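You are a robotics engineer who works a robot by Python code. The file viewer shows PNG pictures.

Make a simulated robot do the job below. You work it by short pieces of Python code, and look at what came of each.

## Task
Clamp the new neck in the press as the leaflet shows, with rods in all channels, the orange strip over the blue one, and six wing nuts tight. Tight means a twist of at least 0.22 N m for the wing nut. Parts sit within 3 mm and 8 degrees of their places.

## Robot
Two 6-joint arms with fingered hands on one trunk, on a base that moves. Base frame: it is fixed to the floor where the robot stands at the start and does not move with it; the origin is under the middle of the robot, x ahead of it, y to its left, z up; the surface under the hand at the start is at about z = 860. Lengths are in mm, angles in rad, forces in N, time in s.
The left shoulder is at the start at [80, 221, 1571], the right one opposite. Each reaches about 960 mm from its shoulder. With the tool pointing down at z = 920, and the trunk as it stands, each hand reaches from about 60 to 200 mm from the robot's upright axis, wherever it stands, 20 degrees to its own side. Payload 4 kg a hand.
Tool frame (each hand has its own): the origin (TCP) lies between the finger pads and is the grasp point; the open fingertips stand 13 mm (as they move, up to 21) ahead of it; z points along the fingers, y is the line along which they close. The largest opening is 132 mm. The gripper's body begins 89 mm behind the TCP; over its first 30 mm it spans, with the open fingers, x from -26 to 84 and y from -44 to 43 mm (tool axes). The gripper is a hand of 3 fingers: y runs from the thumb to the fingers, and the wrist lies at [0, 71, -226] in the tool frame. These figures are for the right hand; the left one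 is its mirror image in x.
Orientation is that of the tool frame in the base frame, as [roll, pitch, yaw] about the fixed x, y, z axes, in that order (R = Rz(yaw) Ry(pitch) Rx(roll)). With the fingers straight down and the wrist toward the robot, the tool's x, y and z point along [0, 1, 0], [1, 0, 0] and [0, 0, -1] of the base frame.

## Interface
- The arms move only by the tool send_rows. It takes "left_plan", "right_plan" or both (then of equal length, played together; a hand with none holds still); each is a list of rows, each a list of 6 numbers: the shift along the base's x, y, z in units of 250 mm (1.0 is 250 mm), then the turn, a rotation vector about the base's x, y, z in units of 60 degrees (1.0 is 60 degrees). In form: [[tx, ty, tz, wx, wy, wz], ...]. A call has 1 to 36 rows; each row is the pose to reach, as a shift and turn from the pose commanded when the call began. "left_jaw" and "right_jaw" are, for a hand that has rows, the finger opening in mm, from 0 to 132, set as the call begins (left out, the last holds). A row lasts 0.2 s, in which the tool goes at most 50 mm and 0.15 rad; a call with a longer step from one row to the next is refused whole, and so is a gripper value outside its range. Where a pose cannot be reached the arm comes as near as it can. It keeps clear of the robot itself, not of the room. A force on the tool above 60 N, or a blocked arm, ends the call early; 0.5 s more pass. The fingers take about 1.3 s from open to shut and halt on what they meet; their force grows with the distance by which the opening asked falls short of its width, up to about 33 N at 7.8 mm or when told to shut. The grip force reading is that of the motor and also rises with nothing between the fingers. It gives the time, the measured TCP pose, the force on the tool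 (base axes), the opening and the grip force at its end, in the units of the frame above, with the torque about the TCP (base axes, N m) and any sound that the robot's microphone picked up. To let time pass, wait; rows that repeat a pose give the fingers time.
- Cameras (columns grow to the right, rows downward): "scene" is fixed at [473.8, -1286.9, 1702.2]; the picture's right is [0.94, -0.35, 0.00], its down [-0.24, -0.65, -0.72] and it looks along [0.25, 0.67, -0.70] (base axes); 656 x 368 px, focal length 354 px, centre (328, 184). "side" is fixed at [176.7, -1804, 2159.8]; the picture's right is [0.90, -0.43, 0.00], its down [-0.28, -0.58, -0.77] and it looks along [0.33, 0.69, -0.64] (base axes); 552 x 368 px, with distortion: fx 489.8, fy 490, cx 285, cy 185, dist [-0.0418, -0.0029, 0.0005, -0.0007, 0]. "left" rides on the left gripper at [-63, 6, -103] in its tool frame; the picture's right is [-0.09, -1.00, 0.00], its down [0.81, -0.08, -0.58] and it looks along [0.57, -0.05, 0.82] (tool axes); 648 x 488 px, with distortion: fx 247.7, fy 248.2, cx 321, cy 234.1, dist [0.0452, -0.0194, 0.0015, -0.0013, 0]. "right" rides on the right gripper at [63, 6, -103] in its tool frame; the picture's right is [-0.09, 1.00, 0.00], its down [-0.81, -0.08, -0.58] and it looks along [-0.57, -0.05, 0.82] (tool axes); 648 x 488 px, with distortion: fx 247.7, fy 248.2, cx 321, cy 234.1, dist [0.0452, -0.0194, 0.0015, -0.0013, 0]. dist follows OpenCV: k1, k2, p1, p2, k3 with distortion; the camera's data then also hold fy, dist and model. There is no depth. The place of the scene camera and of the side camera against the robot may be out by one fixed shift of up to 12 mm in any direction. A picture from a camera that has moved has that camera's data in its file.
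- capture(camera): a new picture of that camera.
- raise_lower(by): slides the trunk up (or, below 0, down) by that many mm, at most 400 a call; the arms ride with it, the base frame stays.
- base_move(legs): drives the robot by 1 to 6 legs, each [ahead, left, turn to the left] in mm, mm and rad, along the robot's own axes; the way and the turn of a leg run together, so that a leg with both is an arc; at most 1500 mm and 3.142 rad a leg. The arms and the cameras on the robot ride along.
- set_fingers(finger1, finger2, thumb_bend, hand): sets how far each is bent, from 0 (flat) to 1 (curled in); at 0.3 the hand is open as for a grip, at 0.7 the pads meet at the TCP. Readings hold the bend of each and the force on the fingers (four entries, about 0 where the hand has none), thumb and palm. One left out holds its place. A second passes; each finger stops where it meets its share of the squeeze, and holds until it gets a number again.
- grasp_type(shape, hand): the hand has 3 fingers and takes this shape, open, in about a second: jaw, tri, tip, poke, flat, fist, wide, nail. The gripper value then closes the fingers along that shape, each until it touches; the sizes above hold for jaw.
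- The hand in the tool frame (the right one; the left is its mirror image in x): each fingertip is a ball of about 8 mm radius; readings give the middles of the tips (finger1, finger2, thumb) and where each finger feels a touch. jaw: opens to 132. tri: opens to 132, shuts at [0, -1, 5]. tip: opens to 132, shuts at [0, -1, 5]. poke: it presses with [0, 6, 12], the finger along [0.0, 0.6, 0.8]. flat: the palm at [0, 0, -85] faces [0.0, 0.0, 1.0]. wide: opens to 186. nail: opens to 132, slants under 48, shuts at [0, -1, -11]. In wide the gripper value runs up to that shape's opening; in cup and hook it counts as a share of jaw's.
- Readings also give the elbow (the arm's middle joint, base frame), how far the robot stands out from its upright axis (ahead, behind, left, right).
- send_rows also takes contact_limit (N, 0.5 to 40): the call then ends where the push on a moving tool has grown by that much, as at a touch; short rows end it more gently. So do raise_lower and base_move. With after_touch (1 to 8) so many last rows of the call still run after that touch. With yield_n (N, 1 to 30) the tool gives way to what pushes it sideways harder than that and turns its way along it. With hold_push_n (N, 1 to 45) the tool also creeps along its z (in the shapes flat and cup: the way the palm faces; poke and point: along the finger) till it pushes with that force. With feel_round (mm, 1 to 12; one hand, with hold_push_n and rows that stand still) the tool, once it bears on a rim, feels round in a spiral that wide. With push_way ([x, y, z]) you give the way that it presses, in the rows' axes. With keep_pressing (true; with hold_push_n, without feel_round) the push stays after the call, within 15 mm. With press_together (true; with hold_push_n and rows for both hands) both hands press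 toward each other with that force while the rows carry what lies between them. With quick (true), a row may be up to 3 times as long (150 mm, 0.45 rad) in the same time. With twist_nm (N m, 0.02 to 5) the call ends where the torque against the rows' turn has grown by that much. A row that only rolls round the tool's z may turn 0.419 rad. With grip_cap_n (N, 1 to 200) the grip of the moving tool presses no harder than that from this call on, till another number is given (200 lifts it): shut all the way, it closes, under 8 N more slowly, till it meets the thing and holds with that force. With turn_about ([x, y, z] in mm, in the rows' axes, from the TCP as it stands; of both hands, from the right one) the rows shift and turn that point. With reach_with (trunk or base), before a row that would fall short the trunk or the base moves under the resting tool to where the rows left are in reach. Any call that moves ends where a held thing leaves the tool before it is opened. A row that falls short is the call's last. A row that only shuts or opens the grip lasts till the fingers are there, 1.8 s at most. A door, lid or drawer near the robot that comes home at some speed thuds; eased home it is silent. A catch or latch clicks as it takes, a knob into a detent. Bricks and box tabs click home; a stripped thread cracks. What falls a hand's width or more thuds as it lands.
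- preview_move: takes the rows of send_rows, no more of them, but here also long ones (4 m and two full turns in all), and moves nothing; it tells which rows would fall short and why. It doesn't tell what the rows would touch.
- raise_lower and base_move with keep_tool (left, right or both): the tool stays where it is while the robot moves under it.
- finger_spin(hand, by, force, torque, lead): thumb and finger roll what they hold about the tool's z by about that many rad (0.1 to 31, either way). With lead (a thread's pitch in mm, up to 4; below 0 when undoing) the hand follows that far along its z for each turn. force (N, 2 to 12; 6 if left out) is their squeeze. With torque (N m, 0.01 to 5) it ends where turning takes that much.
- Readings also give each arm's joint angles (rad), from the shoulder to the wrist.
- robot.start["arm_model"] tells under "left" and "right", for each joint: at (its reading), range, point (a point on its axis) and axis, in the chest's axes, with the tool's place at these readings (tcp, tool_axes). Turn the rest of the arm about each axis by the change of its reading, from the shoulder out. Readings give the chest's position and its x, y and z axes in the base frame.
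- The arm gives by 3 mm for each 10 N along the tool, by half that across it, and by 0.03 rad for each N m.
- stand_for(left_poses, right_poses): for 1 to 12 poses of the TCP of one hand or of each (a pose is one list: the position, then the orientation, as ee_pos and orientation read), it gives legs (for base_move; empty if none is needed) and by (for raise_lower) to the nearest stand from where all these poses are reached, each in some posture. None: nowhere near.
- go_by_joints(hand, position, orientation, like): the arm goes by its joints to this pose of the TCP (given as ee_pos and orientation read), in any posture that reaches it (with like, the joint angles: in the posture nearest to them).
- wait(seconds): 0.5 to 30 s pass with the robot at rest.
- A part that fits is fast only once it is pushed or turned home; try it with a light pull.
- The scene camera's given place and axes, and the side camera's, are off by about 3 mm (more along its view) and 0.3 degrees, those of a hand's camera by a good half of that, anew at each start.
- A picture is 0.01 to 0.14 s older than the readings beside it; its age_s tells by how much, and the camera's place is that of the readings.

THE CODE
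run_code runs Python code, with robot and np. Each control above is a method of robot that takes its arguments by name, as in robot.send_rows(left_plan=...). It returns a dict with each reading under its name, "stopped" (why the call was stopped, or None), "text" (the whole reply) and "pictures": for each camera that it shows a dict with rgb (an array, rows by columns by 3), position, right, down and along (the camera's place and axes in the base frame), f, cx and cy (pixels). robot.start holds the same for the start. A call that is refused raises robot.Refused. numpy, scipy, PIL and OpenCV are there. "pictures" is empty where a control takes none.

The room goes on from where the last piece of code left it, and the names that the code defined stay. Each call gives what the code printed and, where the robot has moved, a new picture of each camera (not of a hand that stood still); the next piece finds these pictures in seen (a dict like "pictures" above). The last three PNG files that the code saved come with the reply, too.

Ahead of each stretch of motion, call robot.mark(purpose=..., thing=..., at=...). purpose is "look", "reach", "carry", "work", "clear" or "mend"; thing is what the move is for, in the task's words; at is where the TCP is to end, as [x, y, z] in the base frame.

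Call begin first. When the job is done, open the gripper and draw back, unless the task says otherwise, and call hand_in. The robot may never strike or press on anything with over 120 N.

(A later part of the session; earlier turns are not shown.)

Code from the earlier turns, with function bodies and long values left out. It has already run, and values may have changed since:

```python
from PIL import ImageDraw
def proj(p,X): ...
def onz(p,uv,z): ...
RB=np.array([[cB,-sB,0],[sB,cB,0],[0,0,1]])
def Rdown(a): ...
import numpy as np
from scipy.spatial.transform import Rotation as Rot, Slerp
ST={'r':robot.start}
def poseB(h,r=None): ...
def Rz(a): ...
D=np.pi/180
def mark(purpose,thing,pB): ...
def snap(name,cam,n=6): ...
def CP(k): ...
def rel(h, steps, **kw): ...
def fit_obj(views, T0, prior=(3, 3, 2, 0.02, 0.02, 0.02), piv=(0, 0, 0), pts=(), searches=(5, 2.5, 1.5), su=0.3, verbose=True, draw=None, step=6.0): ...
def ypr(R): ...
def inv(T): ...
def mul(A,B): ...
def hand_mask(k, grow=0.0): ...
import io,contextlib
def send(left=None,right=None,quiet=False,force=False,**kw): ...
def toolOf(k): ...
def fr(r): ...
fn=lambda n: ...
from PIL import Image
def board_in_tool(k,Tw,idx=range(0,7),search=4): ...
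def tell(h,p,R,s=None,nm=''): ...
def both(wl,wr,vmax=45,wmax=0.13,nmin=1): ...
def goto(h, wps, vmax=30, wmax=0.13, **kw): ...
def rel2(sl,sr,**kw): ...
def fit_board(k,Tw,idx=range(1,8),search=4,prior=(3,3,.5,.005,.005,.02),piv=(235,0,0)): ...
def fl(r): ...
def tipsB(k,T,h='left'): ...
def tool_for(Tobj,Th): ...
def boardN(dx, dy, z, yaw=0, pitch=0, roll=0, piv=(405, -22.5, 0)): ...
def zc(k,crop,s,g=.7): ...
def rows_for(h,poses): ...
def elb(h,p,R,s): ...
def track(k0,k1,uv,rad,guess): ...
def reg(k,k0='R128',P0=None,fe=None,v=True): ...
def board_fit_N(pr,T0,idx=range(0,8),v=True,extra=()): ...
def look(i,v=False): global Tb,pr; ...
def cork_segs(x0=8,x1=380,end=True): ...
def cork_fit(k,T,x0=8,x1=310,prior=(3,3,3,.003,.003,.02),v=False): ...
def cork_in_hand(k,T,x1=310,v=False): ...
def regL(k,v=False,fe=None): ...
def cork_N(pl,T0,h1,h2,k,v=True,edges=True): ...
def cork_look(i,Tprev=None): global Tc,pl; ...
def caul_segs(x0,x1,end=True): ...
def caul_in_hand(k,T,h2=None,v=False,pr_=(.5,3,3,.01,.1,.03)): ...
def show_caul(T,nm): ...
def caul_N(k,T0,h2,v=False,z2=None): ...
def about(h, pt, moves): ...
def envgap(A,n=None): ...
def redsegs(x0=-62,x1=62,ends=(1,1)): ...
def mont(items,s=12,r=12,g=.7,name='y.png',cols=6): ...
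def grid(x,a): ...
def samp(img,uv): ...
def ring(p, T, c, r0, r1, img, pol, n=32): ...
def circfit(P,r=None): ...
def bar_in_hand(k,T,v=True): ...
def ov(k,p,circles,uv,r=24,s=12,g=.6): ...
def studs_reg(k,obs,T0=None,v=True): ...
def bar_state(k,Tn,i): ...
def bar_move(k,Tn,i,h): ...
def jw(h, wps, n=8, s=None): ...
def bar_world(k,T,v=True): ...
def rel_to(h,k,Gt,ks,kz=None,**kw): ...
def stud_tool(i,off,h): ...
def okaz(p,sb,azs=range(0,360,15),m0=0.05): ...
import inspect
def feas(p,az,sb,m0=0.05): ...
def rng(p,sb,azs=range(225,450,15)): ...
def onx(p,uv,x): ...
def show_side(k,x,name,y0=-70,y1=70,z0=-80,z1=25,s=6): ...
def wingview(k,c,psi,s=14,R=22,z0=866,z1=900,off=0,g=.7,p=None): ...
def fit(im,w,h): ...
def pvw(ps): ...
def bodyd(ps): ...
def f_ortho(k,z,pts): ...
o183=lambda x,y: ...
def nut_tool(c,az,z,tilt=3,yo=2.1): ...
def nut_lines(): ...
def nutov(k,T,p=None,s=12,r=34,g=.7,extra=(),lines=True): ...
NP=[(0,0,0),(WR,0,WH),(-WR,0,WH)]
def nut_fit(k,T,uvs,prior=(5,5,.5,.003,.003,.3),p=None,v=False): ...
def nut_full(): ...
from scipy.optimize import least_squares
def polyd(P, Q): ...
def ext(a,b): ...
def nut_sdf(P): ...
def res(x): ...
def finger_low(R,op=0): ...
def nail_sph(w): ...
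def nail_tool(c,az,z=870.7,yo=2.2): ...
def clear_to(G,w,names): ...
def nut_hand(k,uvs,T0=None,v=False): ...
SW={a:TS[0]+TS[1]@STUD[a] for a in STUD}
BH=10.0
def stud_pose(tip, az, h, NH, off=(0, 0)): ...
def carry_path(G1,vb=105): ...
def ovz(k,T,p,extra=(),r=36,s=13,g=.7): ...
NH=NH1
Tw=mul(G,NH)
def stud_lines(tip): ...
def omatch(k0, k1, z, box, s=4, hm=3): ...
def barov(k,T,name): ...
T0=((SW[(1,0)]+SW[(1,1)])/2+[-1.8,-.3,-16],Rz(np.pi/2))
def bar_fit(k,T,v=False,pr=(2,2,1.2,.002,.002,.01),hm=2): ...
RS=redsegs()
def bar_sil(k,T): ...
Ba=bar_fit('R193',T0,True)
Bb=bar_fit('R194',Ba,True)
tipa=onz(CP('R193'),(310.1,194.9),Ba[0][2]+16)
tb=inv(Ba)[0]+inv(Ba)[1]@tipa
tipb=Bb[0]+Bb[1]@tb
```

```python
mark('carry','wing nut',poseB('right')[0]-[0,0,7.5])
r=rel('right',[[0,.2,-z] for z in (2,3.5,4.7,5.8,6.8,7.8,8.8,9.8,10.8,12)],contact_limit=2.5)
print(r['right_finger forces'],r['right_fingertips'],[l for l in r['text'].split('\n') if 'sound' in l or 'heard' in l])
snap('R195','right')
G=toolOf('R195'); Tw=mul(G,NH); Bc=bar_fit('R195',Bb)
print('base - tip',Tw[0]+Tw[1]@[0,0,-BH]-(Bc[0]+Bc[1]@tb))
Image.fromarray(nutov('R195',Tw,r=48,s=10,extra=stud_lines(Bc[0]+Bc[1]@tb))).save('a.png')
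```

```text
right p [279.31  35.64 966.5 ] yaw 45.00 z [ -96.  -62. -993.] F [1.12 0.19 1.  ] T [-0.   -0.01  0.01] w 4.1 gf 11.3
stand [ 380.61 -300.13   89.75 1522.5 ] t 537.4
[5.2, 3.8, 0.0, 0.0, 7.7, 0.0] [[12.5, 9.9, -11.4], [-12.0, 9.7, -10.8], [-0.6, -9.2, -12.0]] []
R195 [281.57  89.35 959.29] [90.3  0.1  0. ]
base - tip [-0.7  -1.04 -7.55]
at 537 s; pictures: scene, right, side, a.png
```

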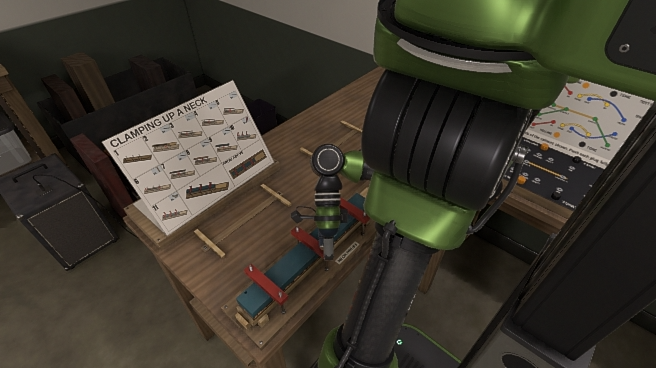

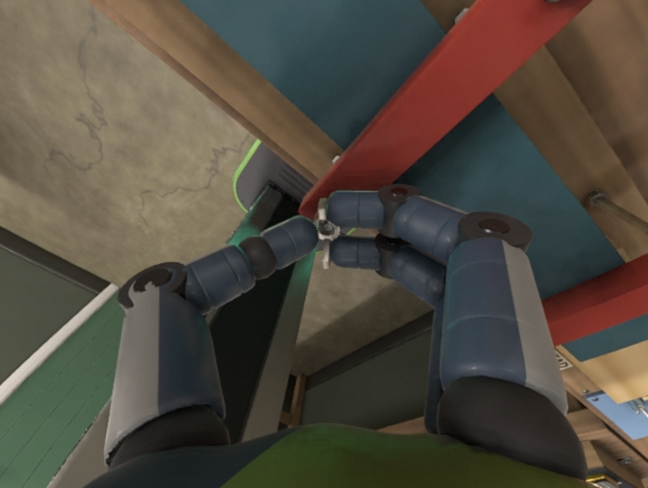

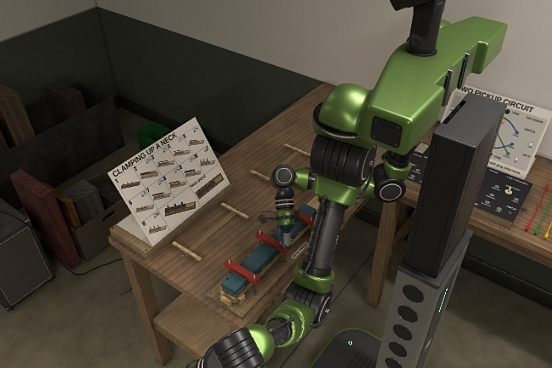

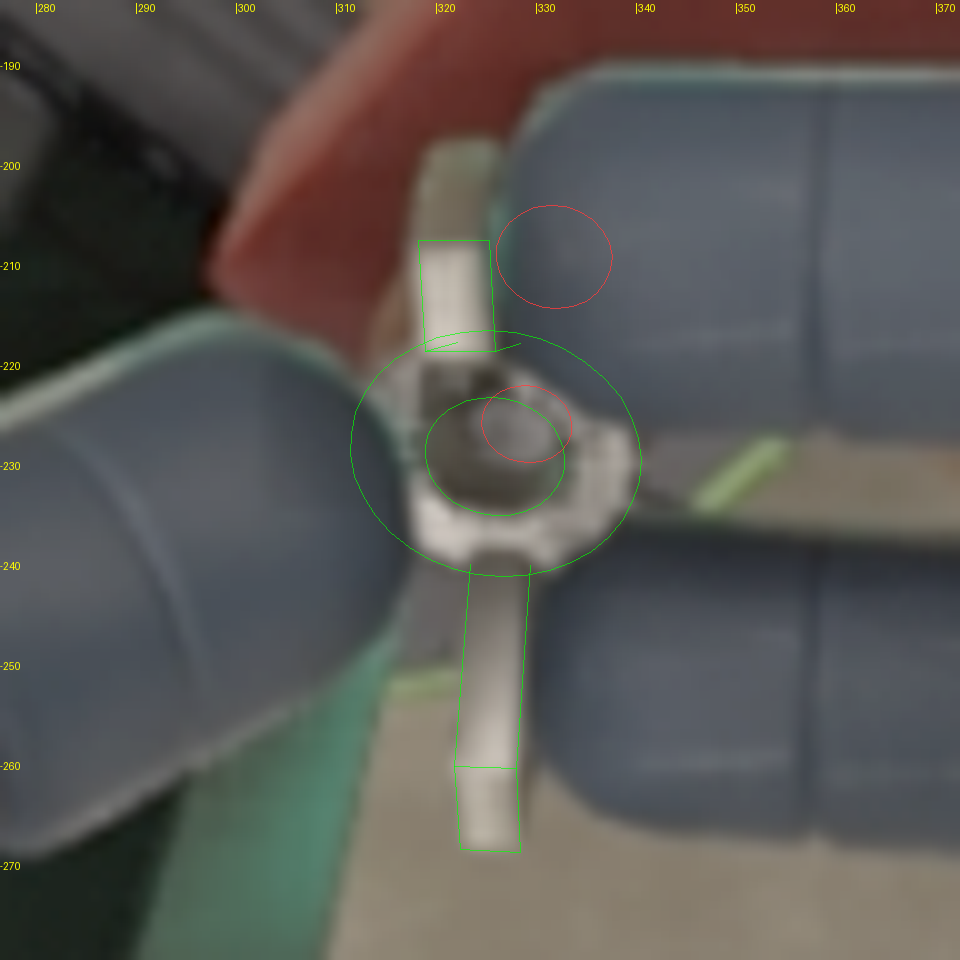

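```python
r=rel('right',[[0.2,.3,-z] for z in (1,2,3,4,5,6,7,8,9,10)],contact_limit=2.5)
print(r['right_finger forces'],r['right_fingertips'],[l for l in r['text'].split('\n') if 'sound' in l or 'heard' in l])
snap('R196','right')
G=toolOf('R196'); Tw=mul(G,NH); Bc=bar_fit('R196',Bc)
print('base - tip',Tw[0]+Tw[1]@[0,0,-BH]-(Bc[0]+Bc[1]@tb))
Image.fromarray(nutov('R196',Tw,r=48,s=10,extra=stud_lines(Bc[0]+Bc[1]@tb))).save('a.png')
```

```text
STOPPED: stopped in row 5 (right hand): the force on the tool changed by as much as was asked; the commanded pose now lies on the row's line, as far along as the tool got
right p [279.02  36.37 965.1 ] yaw 45.00 z [ -96.  -62. -993.] F [ 1.31  2.02 -1.4 ] T [-0.07  0.04  0.02] w 2.9 gf 7.0
stand [ 380.94 -297.59   89.75 1524.4 ] t 538.9
[5.9, 3.6, 0.0, 0.1, 6.5, 0.0] [[12.5, 9.9, -11.4], [-12.2, 9.6, -11.9], [-0.1, -7.6, -13.9]] []
R196 [281.38  89.35 959.96] [90.31  0.14  0.01]
base - tip [ -0.01   0.23 -10.16]
at 539 s; pictures: scene, side, a.png
```

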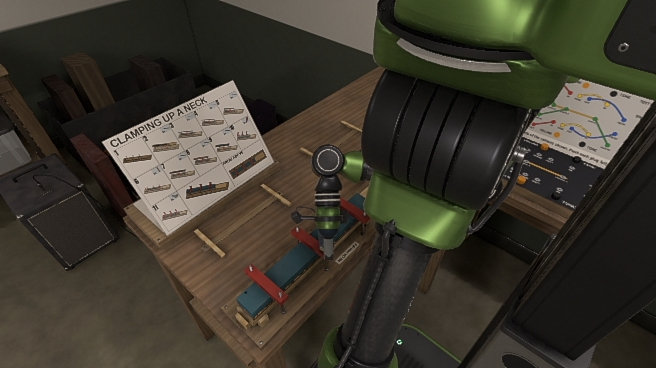

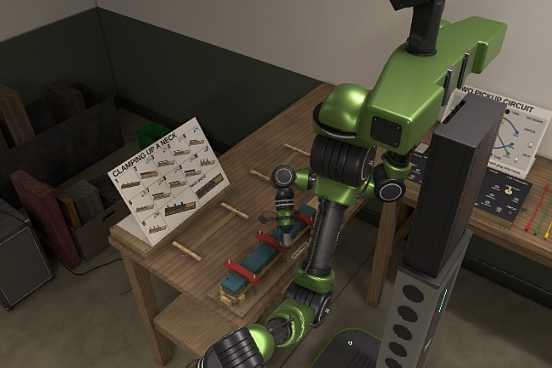

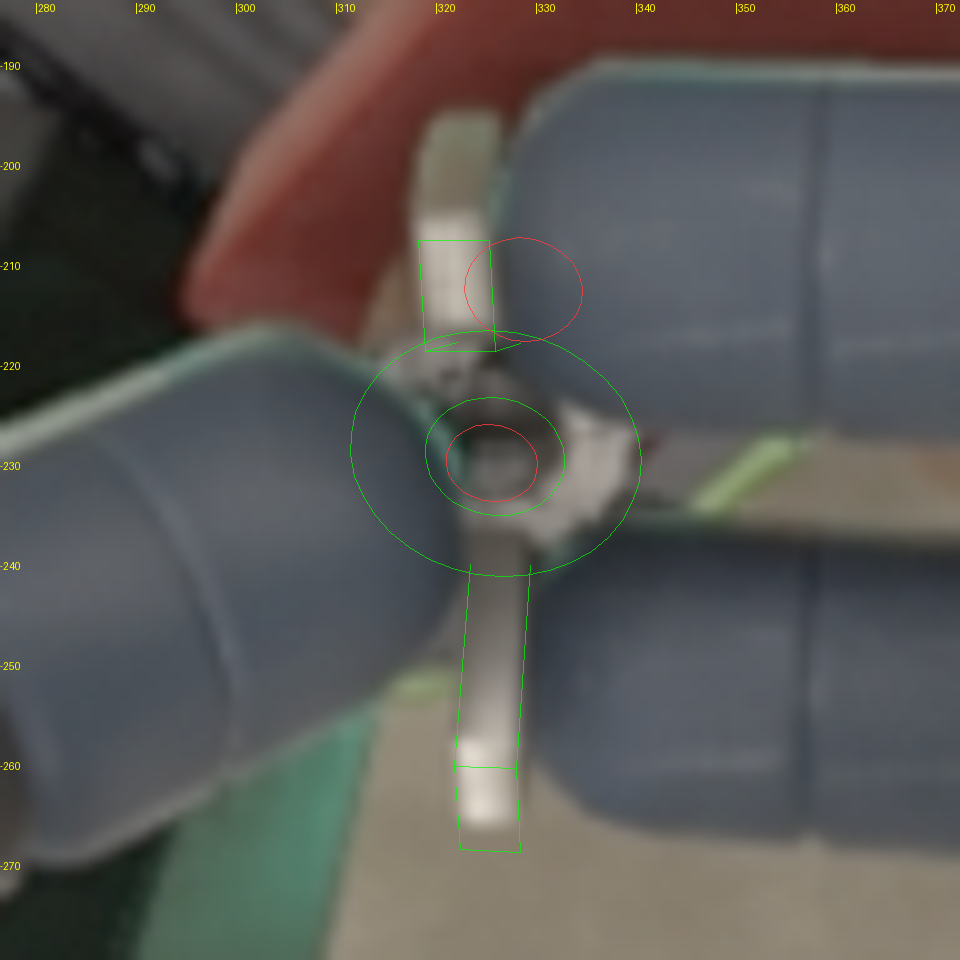

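```python
tipc=Bc[0]+Bc[1]@tb
def nut_on(k,tip,uvs,psi0,z0=-2,v=False):
    # nut upright on the stud: fit height of the boss top against the tip, and the wing direction
    p=CP(k)
    def f(x):
        T=(tip+[x[2],x[3],x[0]],Rz(x[1])); return np.concatenate([(proj(p,T[0]+T[1]@a)-u)/.3 for a,u in zip(NP,uvs) if u is not None]+[x[2:]/.25])
    so=least_squares(f,[z0,psi0*D,0,0]); x=so.x
    print(k,'boss top - tip %.2f  gap over bar %.2f  psi %.1f  off'%(x[0],x[0]+16-BH,x[1]/D),np.round(x[2:],2),'res',np.round(so.fun,1)); return (tip+[x[2],x[3],x[0]],Rz(x[1]))
Tn1=nut_on('R196',tipc,[None,(322,210.3),(324.5,261.7)],135)
ax=tipc-G[0]; ax[2]=0; print(ax)
mark('work','wing nut',poseB('right')[0])
r=rel('right',[[0,0,-.15*i/10,0,0,-7*i*D] for i in range(1,11)],turn_about=[float(x) for x in RB@ax],twist_nm=0.12)
print(r['text'])
snap('R197','right'); Bd=bar_fit('R197',Bc); G=toolOf('R197'); Tw=mul(G,NH)
Image.fromarray(nutov('R197',Tw,r=48,s=10,lines=False,extra=stud_lines(Bd[0]+Bd[1]@tb))).save('a.png')
```

```text
R196 boss top - tip -2.19  gap over bar 3.81  psi 132.2  off [-0.41  0.01] res [ 0.3  1.5  0.4 -1.1 -1.6  0.1]
[1.29 3.39 0.  ]
right p [278.17  39.65 966.2 ] yaw -24.77 z [ -98.   72. -993.] F [3.76 1.73 1.3 ] T [0.   0.07 0.04] w 1.3 gf 10.7
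stand [ 381.8  -299.18   89.75 1523.7 ] t 541.5
clock: 541.5
left_ee_pos: [248.8, -1302.9, 1145.4]
left_orientation: [3.141, 0.003, 1.006]
left_force: [0.3, -0.6, 0.6]
left_torque: [-0.01, 0.0, 0.0]
left_width: 71.1
left_finger_force: 0.0
left_shape: jaw
left_bend: [0.49, 0.48, 0.48]
left_finger forces: [0.0, 0.1, 0.0, 0.0, 0.0, 0.0]
left_fingertips: [[-12.8, 42.9, 5.4], [12.1, 43.6, 4.3], [-0.4, -45.5, 4.6]]
left_joint angles: [1.712, 0.335, 0.0, 1.929, 0.675, -1.88, 2.288]
left_elbow: [543.0, -1172.0, 1184.7]
right_ee_pos: [654.7, -796.0, 966.2]
right_orientation: [-3.022, -0.024, 1.626]
right_force: [2.5, 3.3, 1.3]
right_torque: [-0.03, 0.06, 0.04]
right_width: 1.3
right_finger_force: 10.7
right_shape: nail
right_bend: [0.73, 0.73, 0.59]
right_finger forces: [7.2, 5.1, 0.0, 0.0, 9.2, 0.0]
right_fingertips: [[12.3, 10.4, -10.5], [-12.0, 9.7, -10.6], [0.7, -6.8, -13.4]]
right_touch: [[8.6, 4.9, -4.9], [-9.9, 3.7, -6.2], [1.1, -3.6, -4.3]]
right_joint angles: [-0.85, -0.168, 0.0, 1.946, 0.234, -0.99, 2.793]
right_elbow: [1089.0, -876.3, 1149.5]
right joints allow a turn about the tool's z of: [0.0, -1.745]
trunk travel left (down, up): [-777.0, 63.0]
robot x, y, heading: [903.8, -1043.4, 2.057]
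stands out: [409.0, 290.0, 779.0, 320.0]
chest position: [902.7, -1043.6, 1523.7]
chest axes: [[-0.4672, 0.8842, -0.0008], [-0.8842, -0.4672, -0.001], [-0.0013, 0.0003, 1.0]]
R197 [279.46  89.34 958.04] [90.36  0.16  0.02]
at 541 s; pictures: scene, right, side, a.png
```

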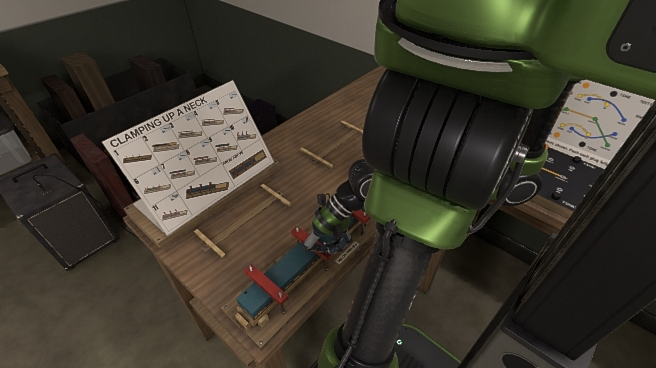

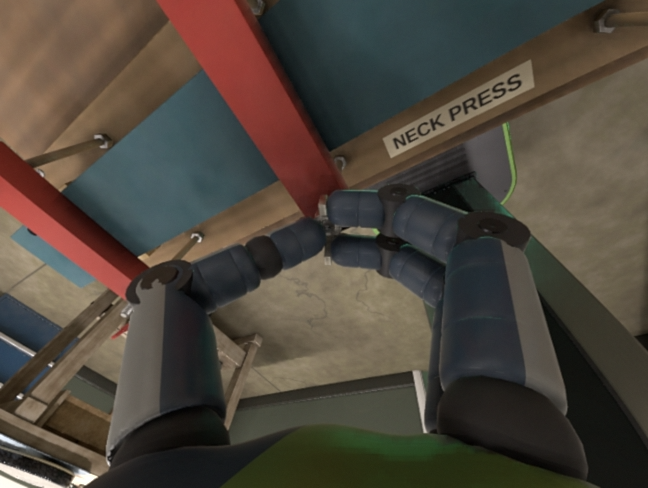

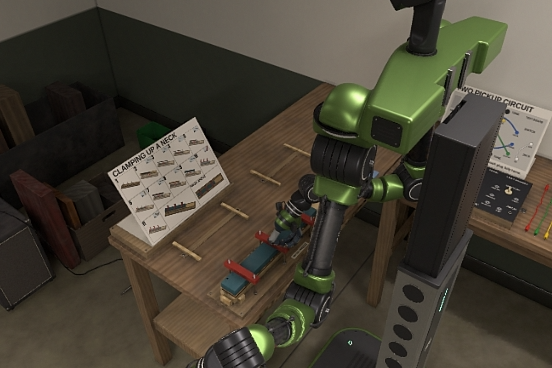

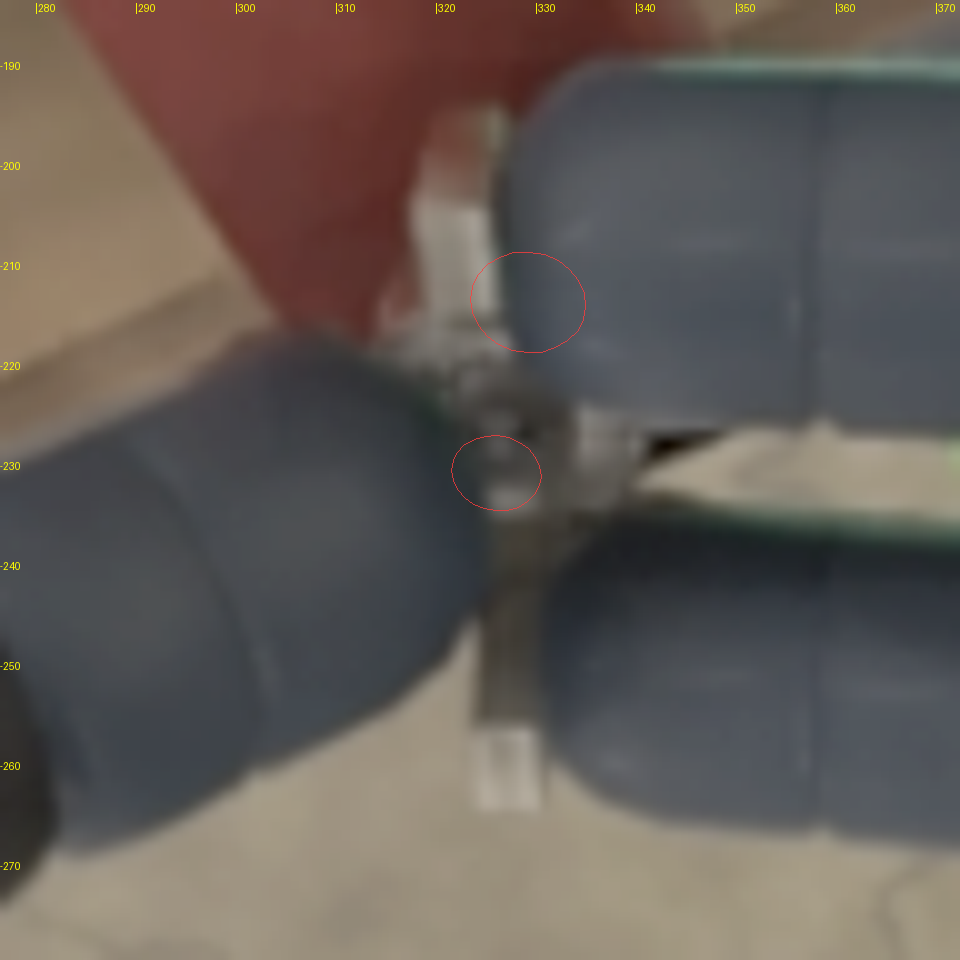

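```python
tipw=np.array([281.3,37.6,975.])
def thumb_pose(tip,ang,r,z,az=360,ty=-48.5,tz=4.):
    R=Rdown(az*D); b=np.array([tip[0]+r*np.cos(ang*D),tip[1]+r*np.sin(ang*D),z]); return b-R@np.array([0,ty,tz]),R
G1=thumb_pose(tipw,155,17,978); print(G1[0]); p0,R0=poseB('right')
Rm=lambda k:Rot.from_rotvec(Rot.from_matrix(G1[1]@R0.T).as_rotvec()*k).as_matrix()@R0
ps=[(p0+np.r_[(G1[0]-p0)[:2]*a,(G1[0]-p0)[2]*b],Rm(c)) for a,b,c in [(0,.1,0),(.15,.5,.2),(.45,.9,.45),(.75,1,.7),(.95,1,.9),(1,1,1)]]
print(pvw(ps))
mark('work','wing nut',G1[0])
r=send(right=ps,right_jaw=80); print(r['stopped'],r['right_fingertips'],r['right_finger forces'])
snap('R198','right'); Be=bar_fit('R198',Bc); tipe=Be[0]+Be[1]@tb
Image.fromarray(nutov('R198',(tipe-[0,0,2.3],Rz(62*D)),r=48,s=10,extra=stud_lines(tipe))).save('a.png')
```

```text
[314.39  44.78 982.  ]
every row is in reach
right p [312.56  44.41 979.8 ] yaw -0.19 z [   10.    -0. -1000.] F [-0.11  1.08  0.1 ] T [ 0.01 -0.    0.01] w 79.9 gf 0.0
stand [ 381.58 -300.42   89.75 1522.6 ] t 543.2
None [[12.1, 47.8, 5.5], [-12.4, 47.9, 5.6], [-0.2, -49.1, 4.2]] [0.0, 0.0, 0.0, 0.0, 0.0, 0.0]
R198 [281.06  88.04 960.02] [90.21  0.14  0.01]
at 543 s; pictures: scene, right, side, a.png
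```

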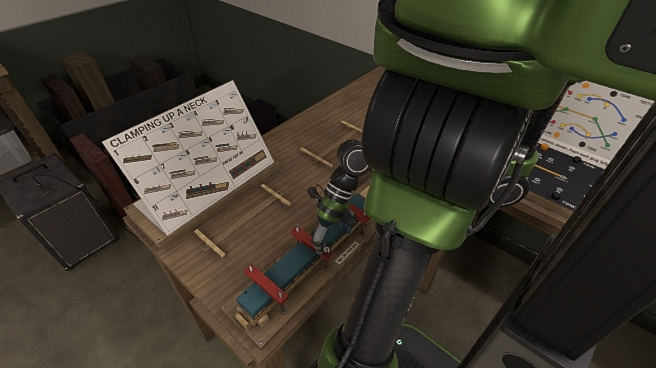

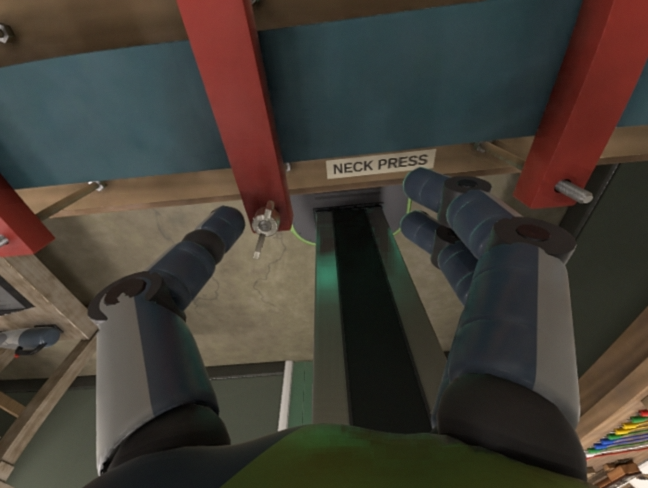

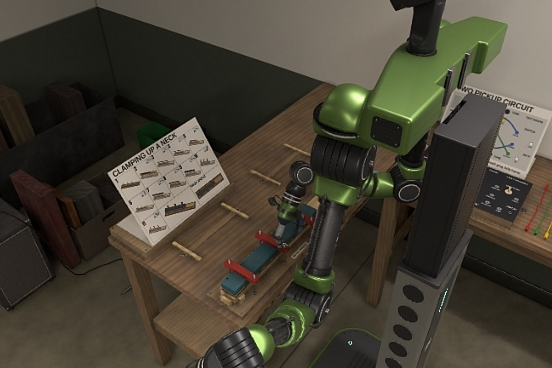

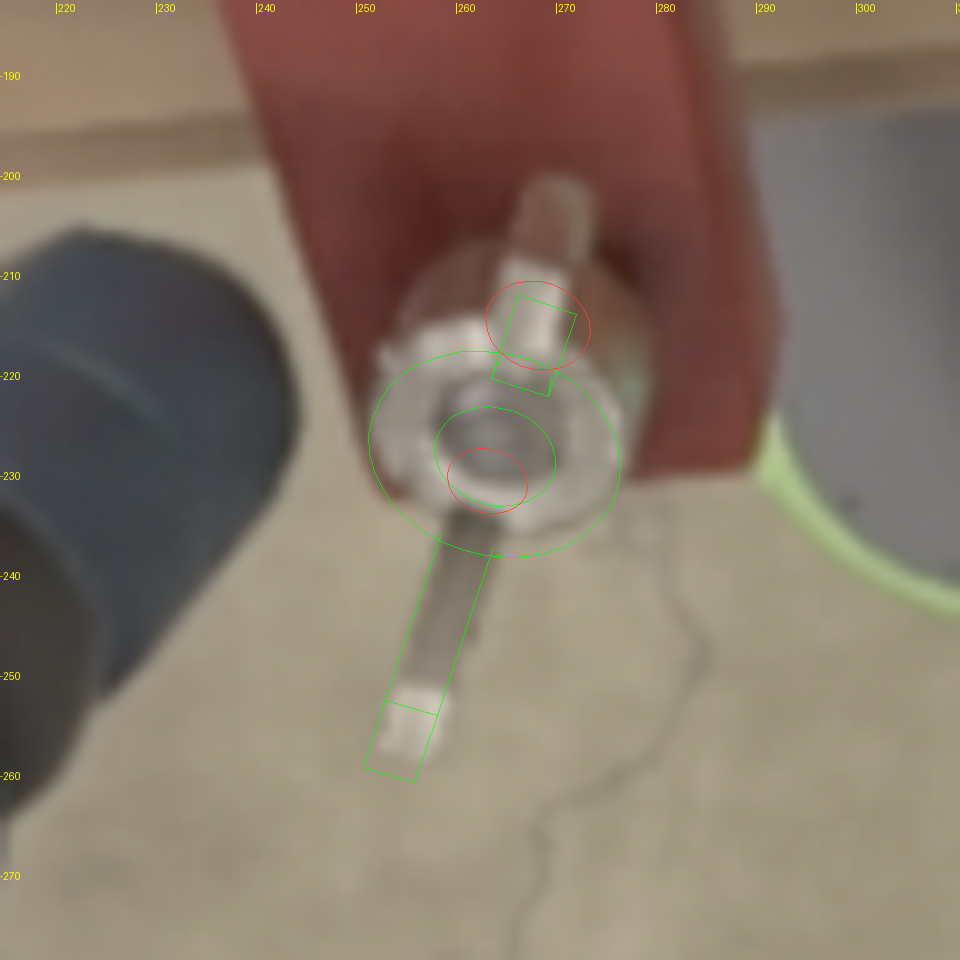

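```python
TZ=975.3
def tip_at(k,uv): return onz(CP(k),uv,TZ)
tipe=tip_at('R198',(263.6,226.8)); print(tipe)
Tq=nut_on('R198',tipe,[(264.2,224.3),(267.3,214),(255.7,254.8)],62)
TH=np.array([0,-48.7,4.1])
def thumb_rel(k,tip):
    G=toolOf(k); b=G[0]+G[1]@TH-tip; print('thumb rel tip',np.round(b,1),'r %.1f ang %.0f'%(np.hypot(*b[:2]),np.degrees(np.arctan2(b[1],b[0])))); return b
def circ(b,deg,r=15,z=1.5,step=30,**kw):
    a0=np.degrees(np.arctan2(b[1],b[0])); n=int(np.ceil(abs(deg)/step-1e-6)); steps=[]
    for i in range(1,n+1):
        a=(a0-deg*i/n)*D; steps.append(np.array([r*np.cos(a),r*np.sin(a),z])-b)
    r_=rel('right',steps,**kw); print('  ',r_['right_finger forces'],r_.get('right_touch'),[l for l in r_['text'].split('\n') if 'sound' in l or 'heard' in l]); return r_
b=thumb_rel('R198',tipe)
mark('work','wing nut',poseB('right')[0])
r=circ(b,360,contact_limit=8)
snap('R199','right')
Image.fromarray(nutov('R199',Tq,r=48,s=10,lines=False)).save('a.png')
```

```text
[282.32  37.84 975.3 ]
R198 boss top - tip -1.37  gap over bar 4.63  psi 64.0  off [0.12 0.  ] res [ 0.3  3.5 -0.2 -1.7 -0.4 -1.6  0.5  0. ]
thumb rel tip [-17.6   4.1   0.5] r 18.1 ang 167
right p [316.32  42.75 983.2 ] yaw -0.18 z [    8.    -1. -1000.] F [-1.71 -2.15  0.6 ] T [0.01 0.03 0.07] w 83.2 gf 0.1
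stand [ 380.46 -298.92   89.76 1523.6 ] t 547.6
   [0.0, 0.1, 0.0, 0.0, 2.2, 0.0] [None, None, [6.0, -45.7, 3.7]] []
at 548 s; pictures: scene, right, side, a.png
```

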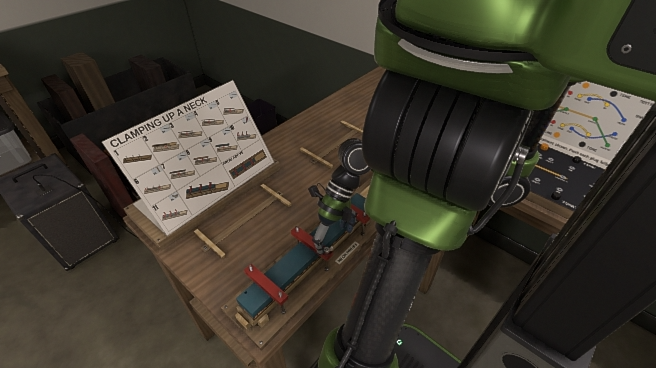

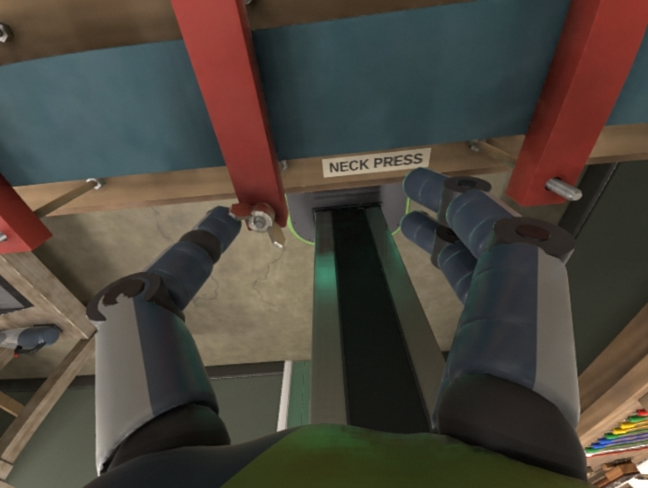

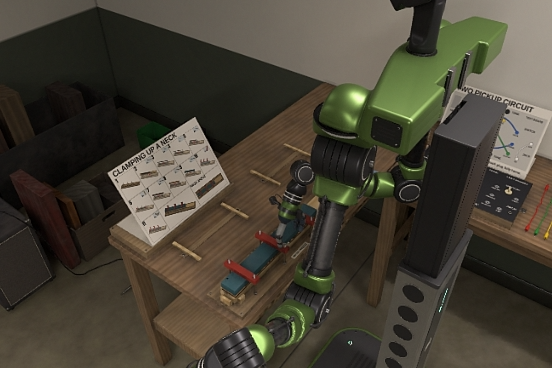

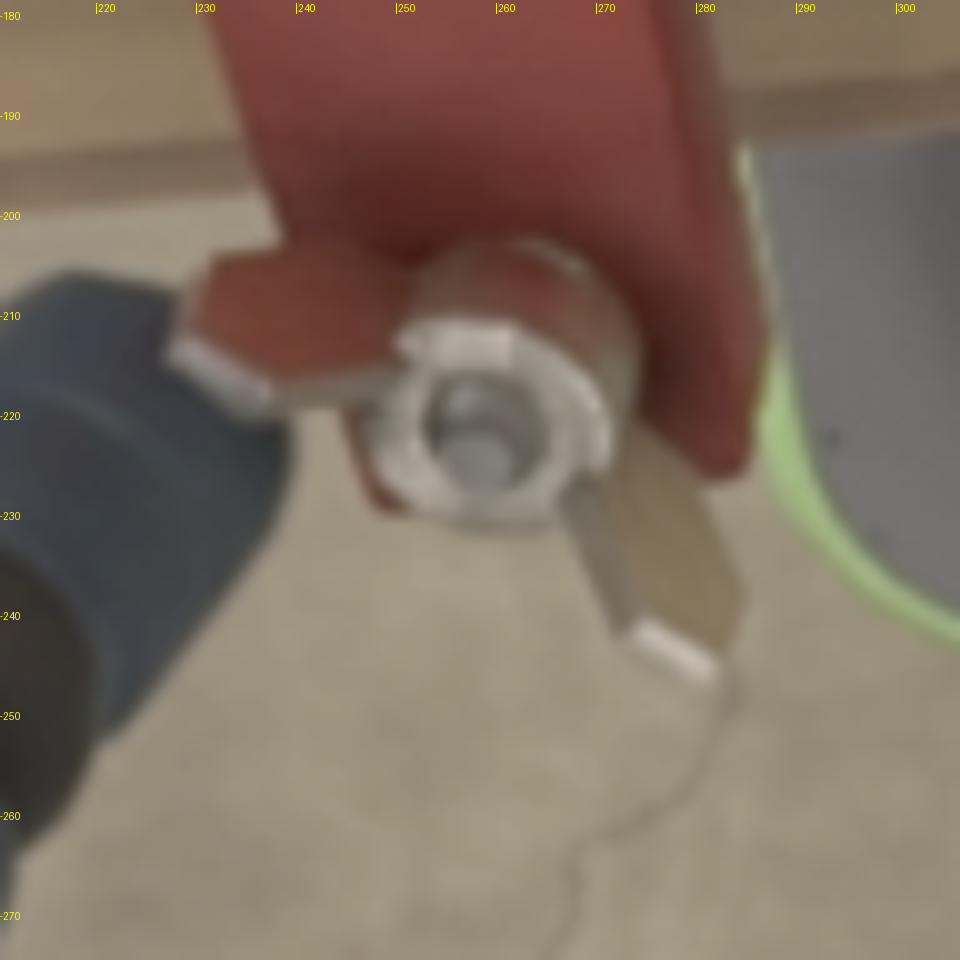

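```python
tipf=tip_at('R199',(258.0,224.3)); print(tipf)
Tq=nut_on('R199',tipf,[(259.0,220.7),(232.3,215.8),(277.7,243.3)],135)
Tq0=nut_on('R198',tipe,[(264.2,224.3),(267.3,214),(255.7,254.8)],62)
Image.fromarray(np.concatenate([nutov(k,T,r=32,s=10,g=.8,extra=stud_lines(t)[:1]+[T[0]+nut_full()[1]@T[1].T]) for k,T,t in (('R198',Tq0,tipe),('R199',Tq,tipf))],1)).save('a.png')
b=thumb_rel('R199',tipf); print(ST['r']['text'])
```

```text
[281.74  38.63 975.3 ]
R199 boss top - tip -3.27  gap over bar 2.73  psi 134.7  off [0.04 0.11] res [ 0.8  0.6  0.2  0.3 -1.  -0.7  0.2  0.4]
R198 boss top - tip -1.37  gap over bar 4.63  psi 64.0  off [0.12 0.  ] res [ 0.3  3.5 -0.2 -1.7 -0.4 -1.6  0.5  0. ]
thumb rel tip [-14.2   3.8   3. ] r 14.7 ang 165
clock: 547.6
left_ee_pos: [247.9, -1303.6, 1146.1]
left_orientation: [-3.141, 0.003, 1.006]
left_force: [-0.2, 0.0, -0.3]
left_torque: [0.02, -0.01, 0.01]
left_width: 71.1
left_finger_force: 0.0
left_shape: jaw
left_bend: [0.49, 0.48, 0.48]
left_finger forces: [0.0, 0.0, 0.0, 0.1, 0.0, 0.0]
left_fingertips: [[-12.8, 42.9, 5.4], [12.1, 43.6, 4.3], [-0.4, -45.5, 4.6]]
left_joint angles: [1.712, 0.335, 0.0, 1.93, 0.675, -1.88, 2.29]
left_elbow: [542.7, -1171.9, 1181.6]
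right_ee_pos: [686.9, -775.3, 983.2]
right_orientation: [3.134, 0.001, 2.058]
right_force: [-0.5, -2.7, 0.6]
right_torque: [-0.01, 0.03, 0.07]
right_width: 83.2
right_finger_force: 0.1
right_shape: nail
right_bend: [0.46, 0.46, 0.44]
right_finger forces: [0.0, 0.1, 0.0, 0.0, 2.2, 0.0]
right_fingertips: [[12.1, 47.8, 5.5], [-12.4, 47.9, 5.6], [0.4, -51.6, 3.7]]
right_touch: [-, -, [6.0, -45.7, 3.7]]
right_joint angles: [-0.696, -0.103, 0.0, 1.963, 0.522, -1.398, 2.297]
right_elbow: [1063.2, -870.3, 1146.8]
right joints allow a turn about the tool's z of: [0.524, -0.873]
trunk travel left (down, up): [-777.0, 63.0]
robot x, y, heading: [903.8, -1043.4, 2.057]
stands out: [429.0, 290.0, 779.0, 319.0]
chest position: [901.4, -1044.0, 1523.6]
chest axes: [[-0.4673, 0.8841, -0.0004], [-0.8841, -0.4673, -0.0017], [-0.0017, -0.0004, 1.0]]
at 548 s; pictures: a.png
```

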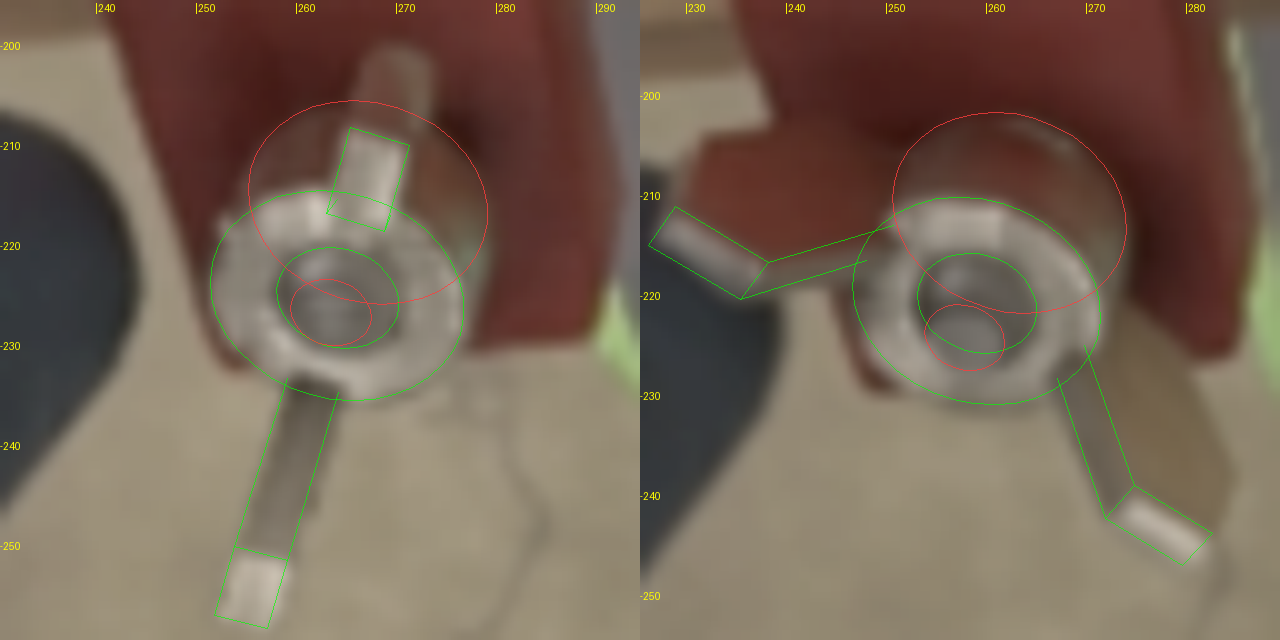

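```python
r=circ(np.array([-14.2,3.8,2.]),360,r=14.7,z=1.,contact_limit=6)
snap('R200','right')
Image.fromarray(nutov('R200',Tq,r=40,s=12,g=.8,lines=False)).save('a.png')
```

```text
right p [316.03  41.77 980.3 ] yaw -0.18 z [   10.    -1. -1000.] F [-1.54 -2.46 -1.  ] T [-0.03  0.01  0.09] w 82.2 gf 0.1
stand [ 380.46 -298.92   89.76 1523.6 ] t 552.2
   [0.0, 0.0, 0.1, 0.0, 2.3, 0.1] [None, None, [4.4, -47.0, 4.1]] []
at 552 s; pictures: scene, side, a.png
```

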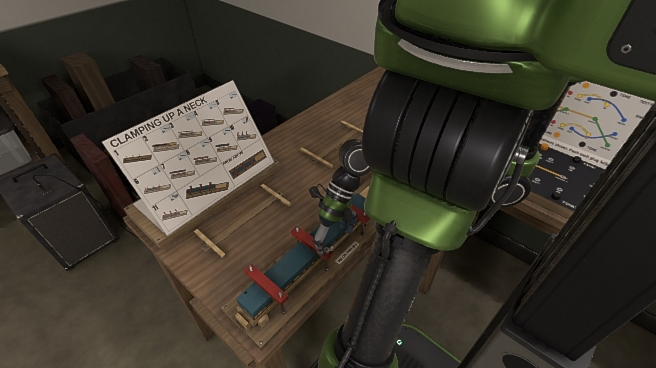

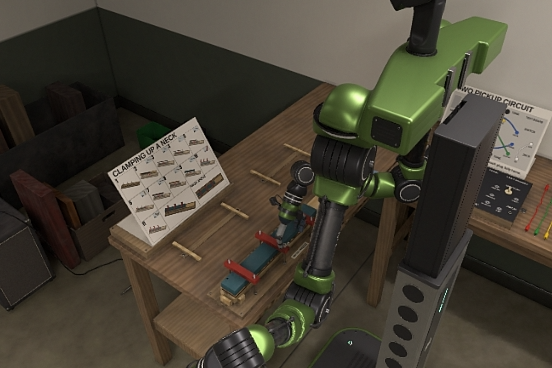

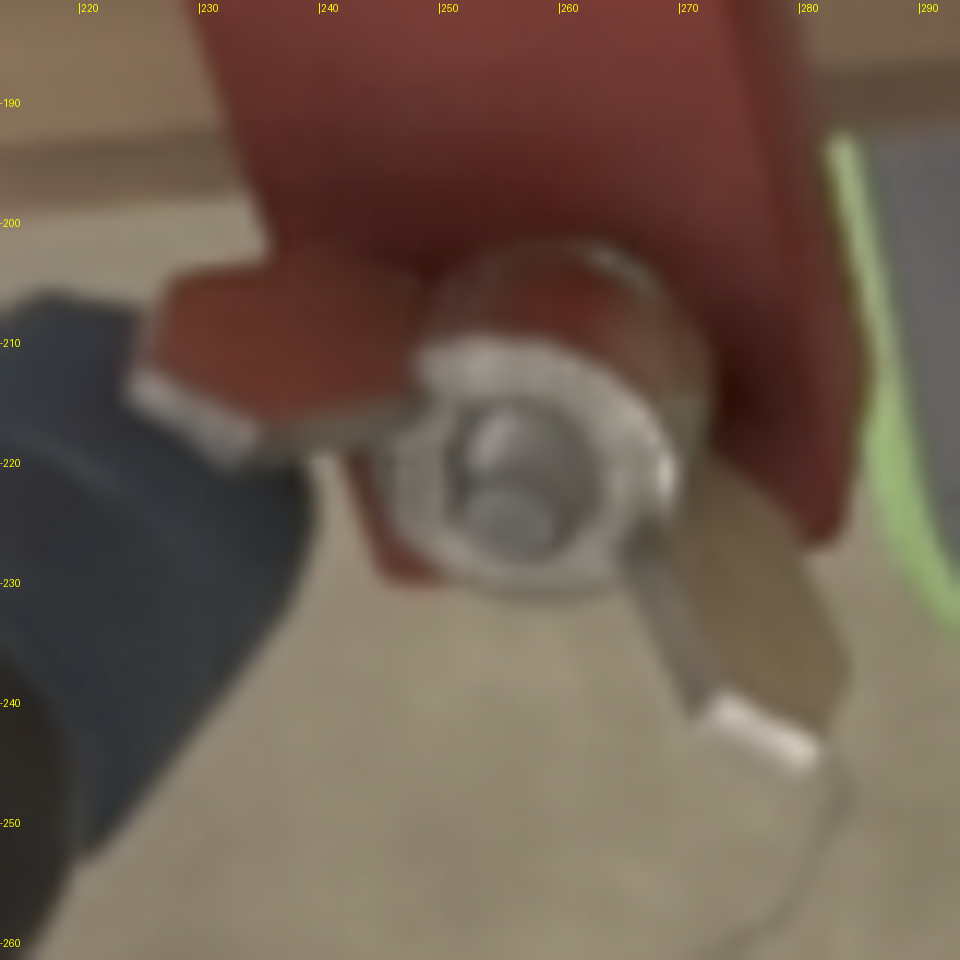

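```python
tipg=tip_at('R200',(256.0,225.2)); print(tipg)
Tq2=nut_on('R200',tipg,[(257.3,220.2),(229.3,215.5),(277.0,242.6)],135)
Image.fromarray(np.concatenate([nutov(k,T,r=32,s=10,g=.8,extra=stud_lines(t)[:1]+[T[0]+nut_full()[1]@T[1].T]) for k,T,t in (('R199',Tq,tipf),('R200',Tq2,tipg))],1)).save('a.png')
b=thumb_rel('R200',tipg)
# bar-top height from its end edge and the hole-stud relation
for k,t,uv in (('R198',tipe,(283,230.3)),('R199',tipf,(282,226.5)),('R200',tipg,(281.5,227.2))): print(k,[np.round(onz(CP(k),uv,TZ-h)-t,1) for h in (15,16,17)])
for k in ('R182','R180','R193'): print(k,CP(k)['position'])
# stud height over the bar from R182 (front stud): tip against hole
p=CP('R182'); print(onz(p,(328.5,299.0),975.3),[onz(p,(326.3,279.0),975.3-h) for h in (14,15,16,17)])
p=CP('R193'); print(onz(p,(310.1,194.9),975.3),[onz(p,(310.4,181.3),975.3-h) for h in (14,15,16,17)])
```

```text
[282.09  37.32 975.3 ]
R200 boss top - tip -4.45  gap over bar 1.55  psi 136.5  off [-0.03  0.25] res [ 0.9  0.2  0.7  0.9 -1.5 -0.8 -0.1  1. ]
thumb rel tip [-14.2   2.3  -0.1] r 14.4 ang 171
R198 [array([  6. , -13.2, -15. ]), array([  5.8, -13.8, -16. ]), array([  5.6, -14.5, -17. ])]
R199 [array([  8.8, -12.2, -15. ]), array([  8.5, -12.8, -16. ]), array([  8.3, -13.5, -17. ])]
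R200 [array([  9.2, -12.2, -15. ]), array([  9. , -12.9, -16. ]), array([  8.7, -13.5, -17. ])]
R182 [ 128.97  141.73 1064.15]
R180 [ 158.33  143.64 1116.64]
R193 [ 251.08   82.52 1088.06]
[122.87  37.49 975.3 ] [array([121.98,  38.27, 961.3 ]), array([121.91,  37.27, 960.3 ]), array([121.84,  36.26, 959.3 ]), array([121.78,  35.25, 958.3 ])]
[281.25  37.93 975.3 ] [array([280.19,  38.81, 961.3 ]), array([280.42,  38.46, 960.3 ]), array([280.65,  38.12, 959.3 ]), array([280.88,  37.77, 958.3 ])]
at 552 s; pictures: a.png
```

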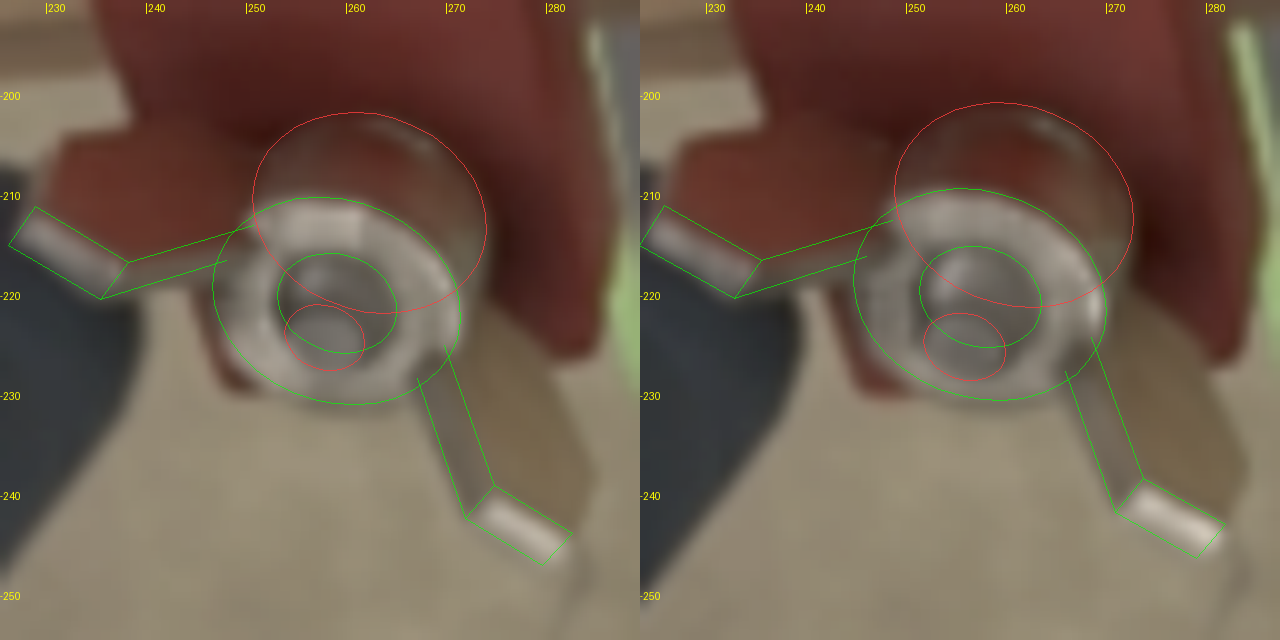

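```python
r=circ(np.array([-14.2,2.6,1.]),540,r=14.5,z=0.,contact_limit=6)
snap('R201','right')
Image.fromarray(nutov('R201',Tq2,r=40,s=12,g=.8,lines=False)).save('a.png')
Bf=bar_fit('R200',Bc,pr=(2,2,1.2,.02,.002,.01)); Bg=bar_fit('R201',Bc,pr=(2,2,1.2,.02,.002,.01))
```

```text
STOPPED: stopped in row 9 (right hand): the force on the tool changed by as much as was asked; the commanded pose now lies on the row's line, as far along as the tool got
right p [340.81  26.84 978.3 ] yaw -0.76 z [   12.     1. -1000.] F [ 5.31 -0.68  0.7 ] T [-0.04  0.05  0.04] w 79.1 gf 0.0
stand [ 381.89 -299.     89.76 1524.2 ] t 555.8
   [0.1, 0.0, 0.0, 0.0, 4.4, 0.1] [None, None, [5.0, -54.8, 8.3]] []
R200 [280.76  89.17 959.58] [90.08  0.15  0.22]
R201 [278.9   89.32 956.73] [90.32  0.15  1.05]
at 556 s; pictures: scene, right, side, a.png
```

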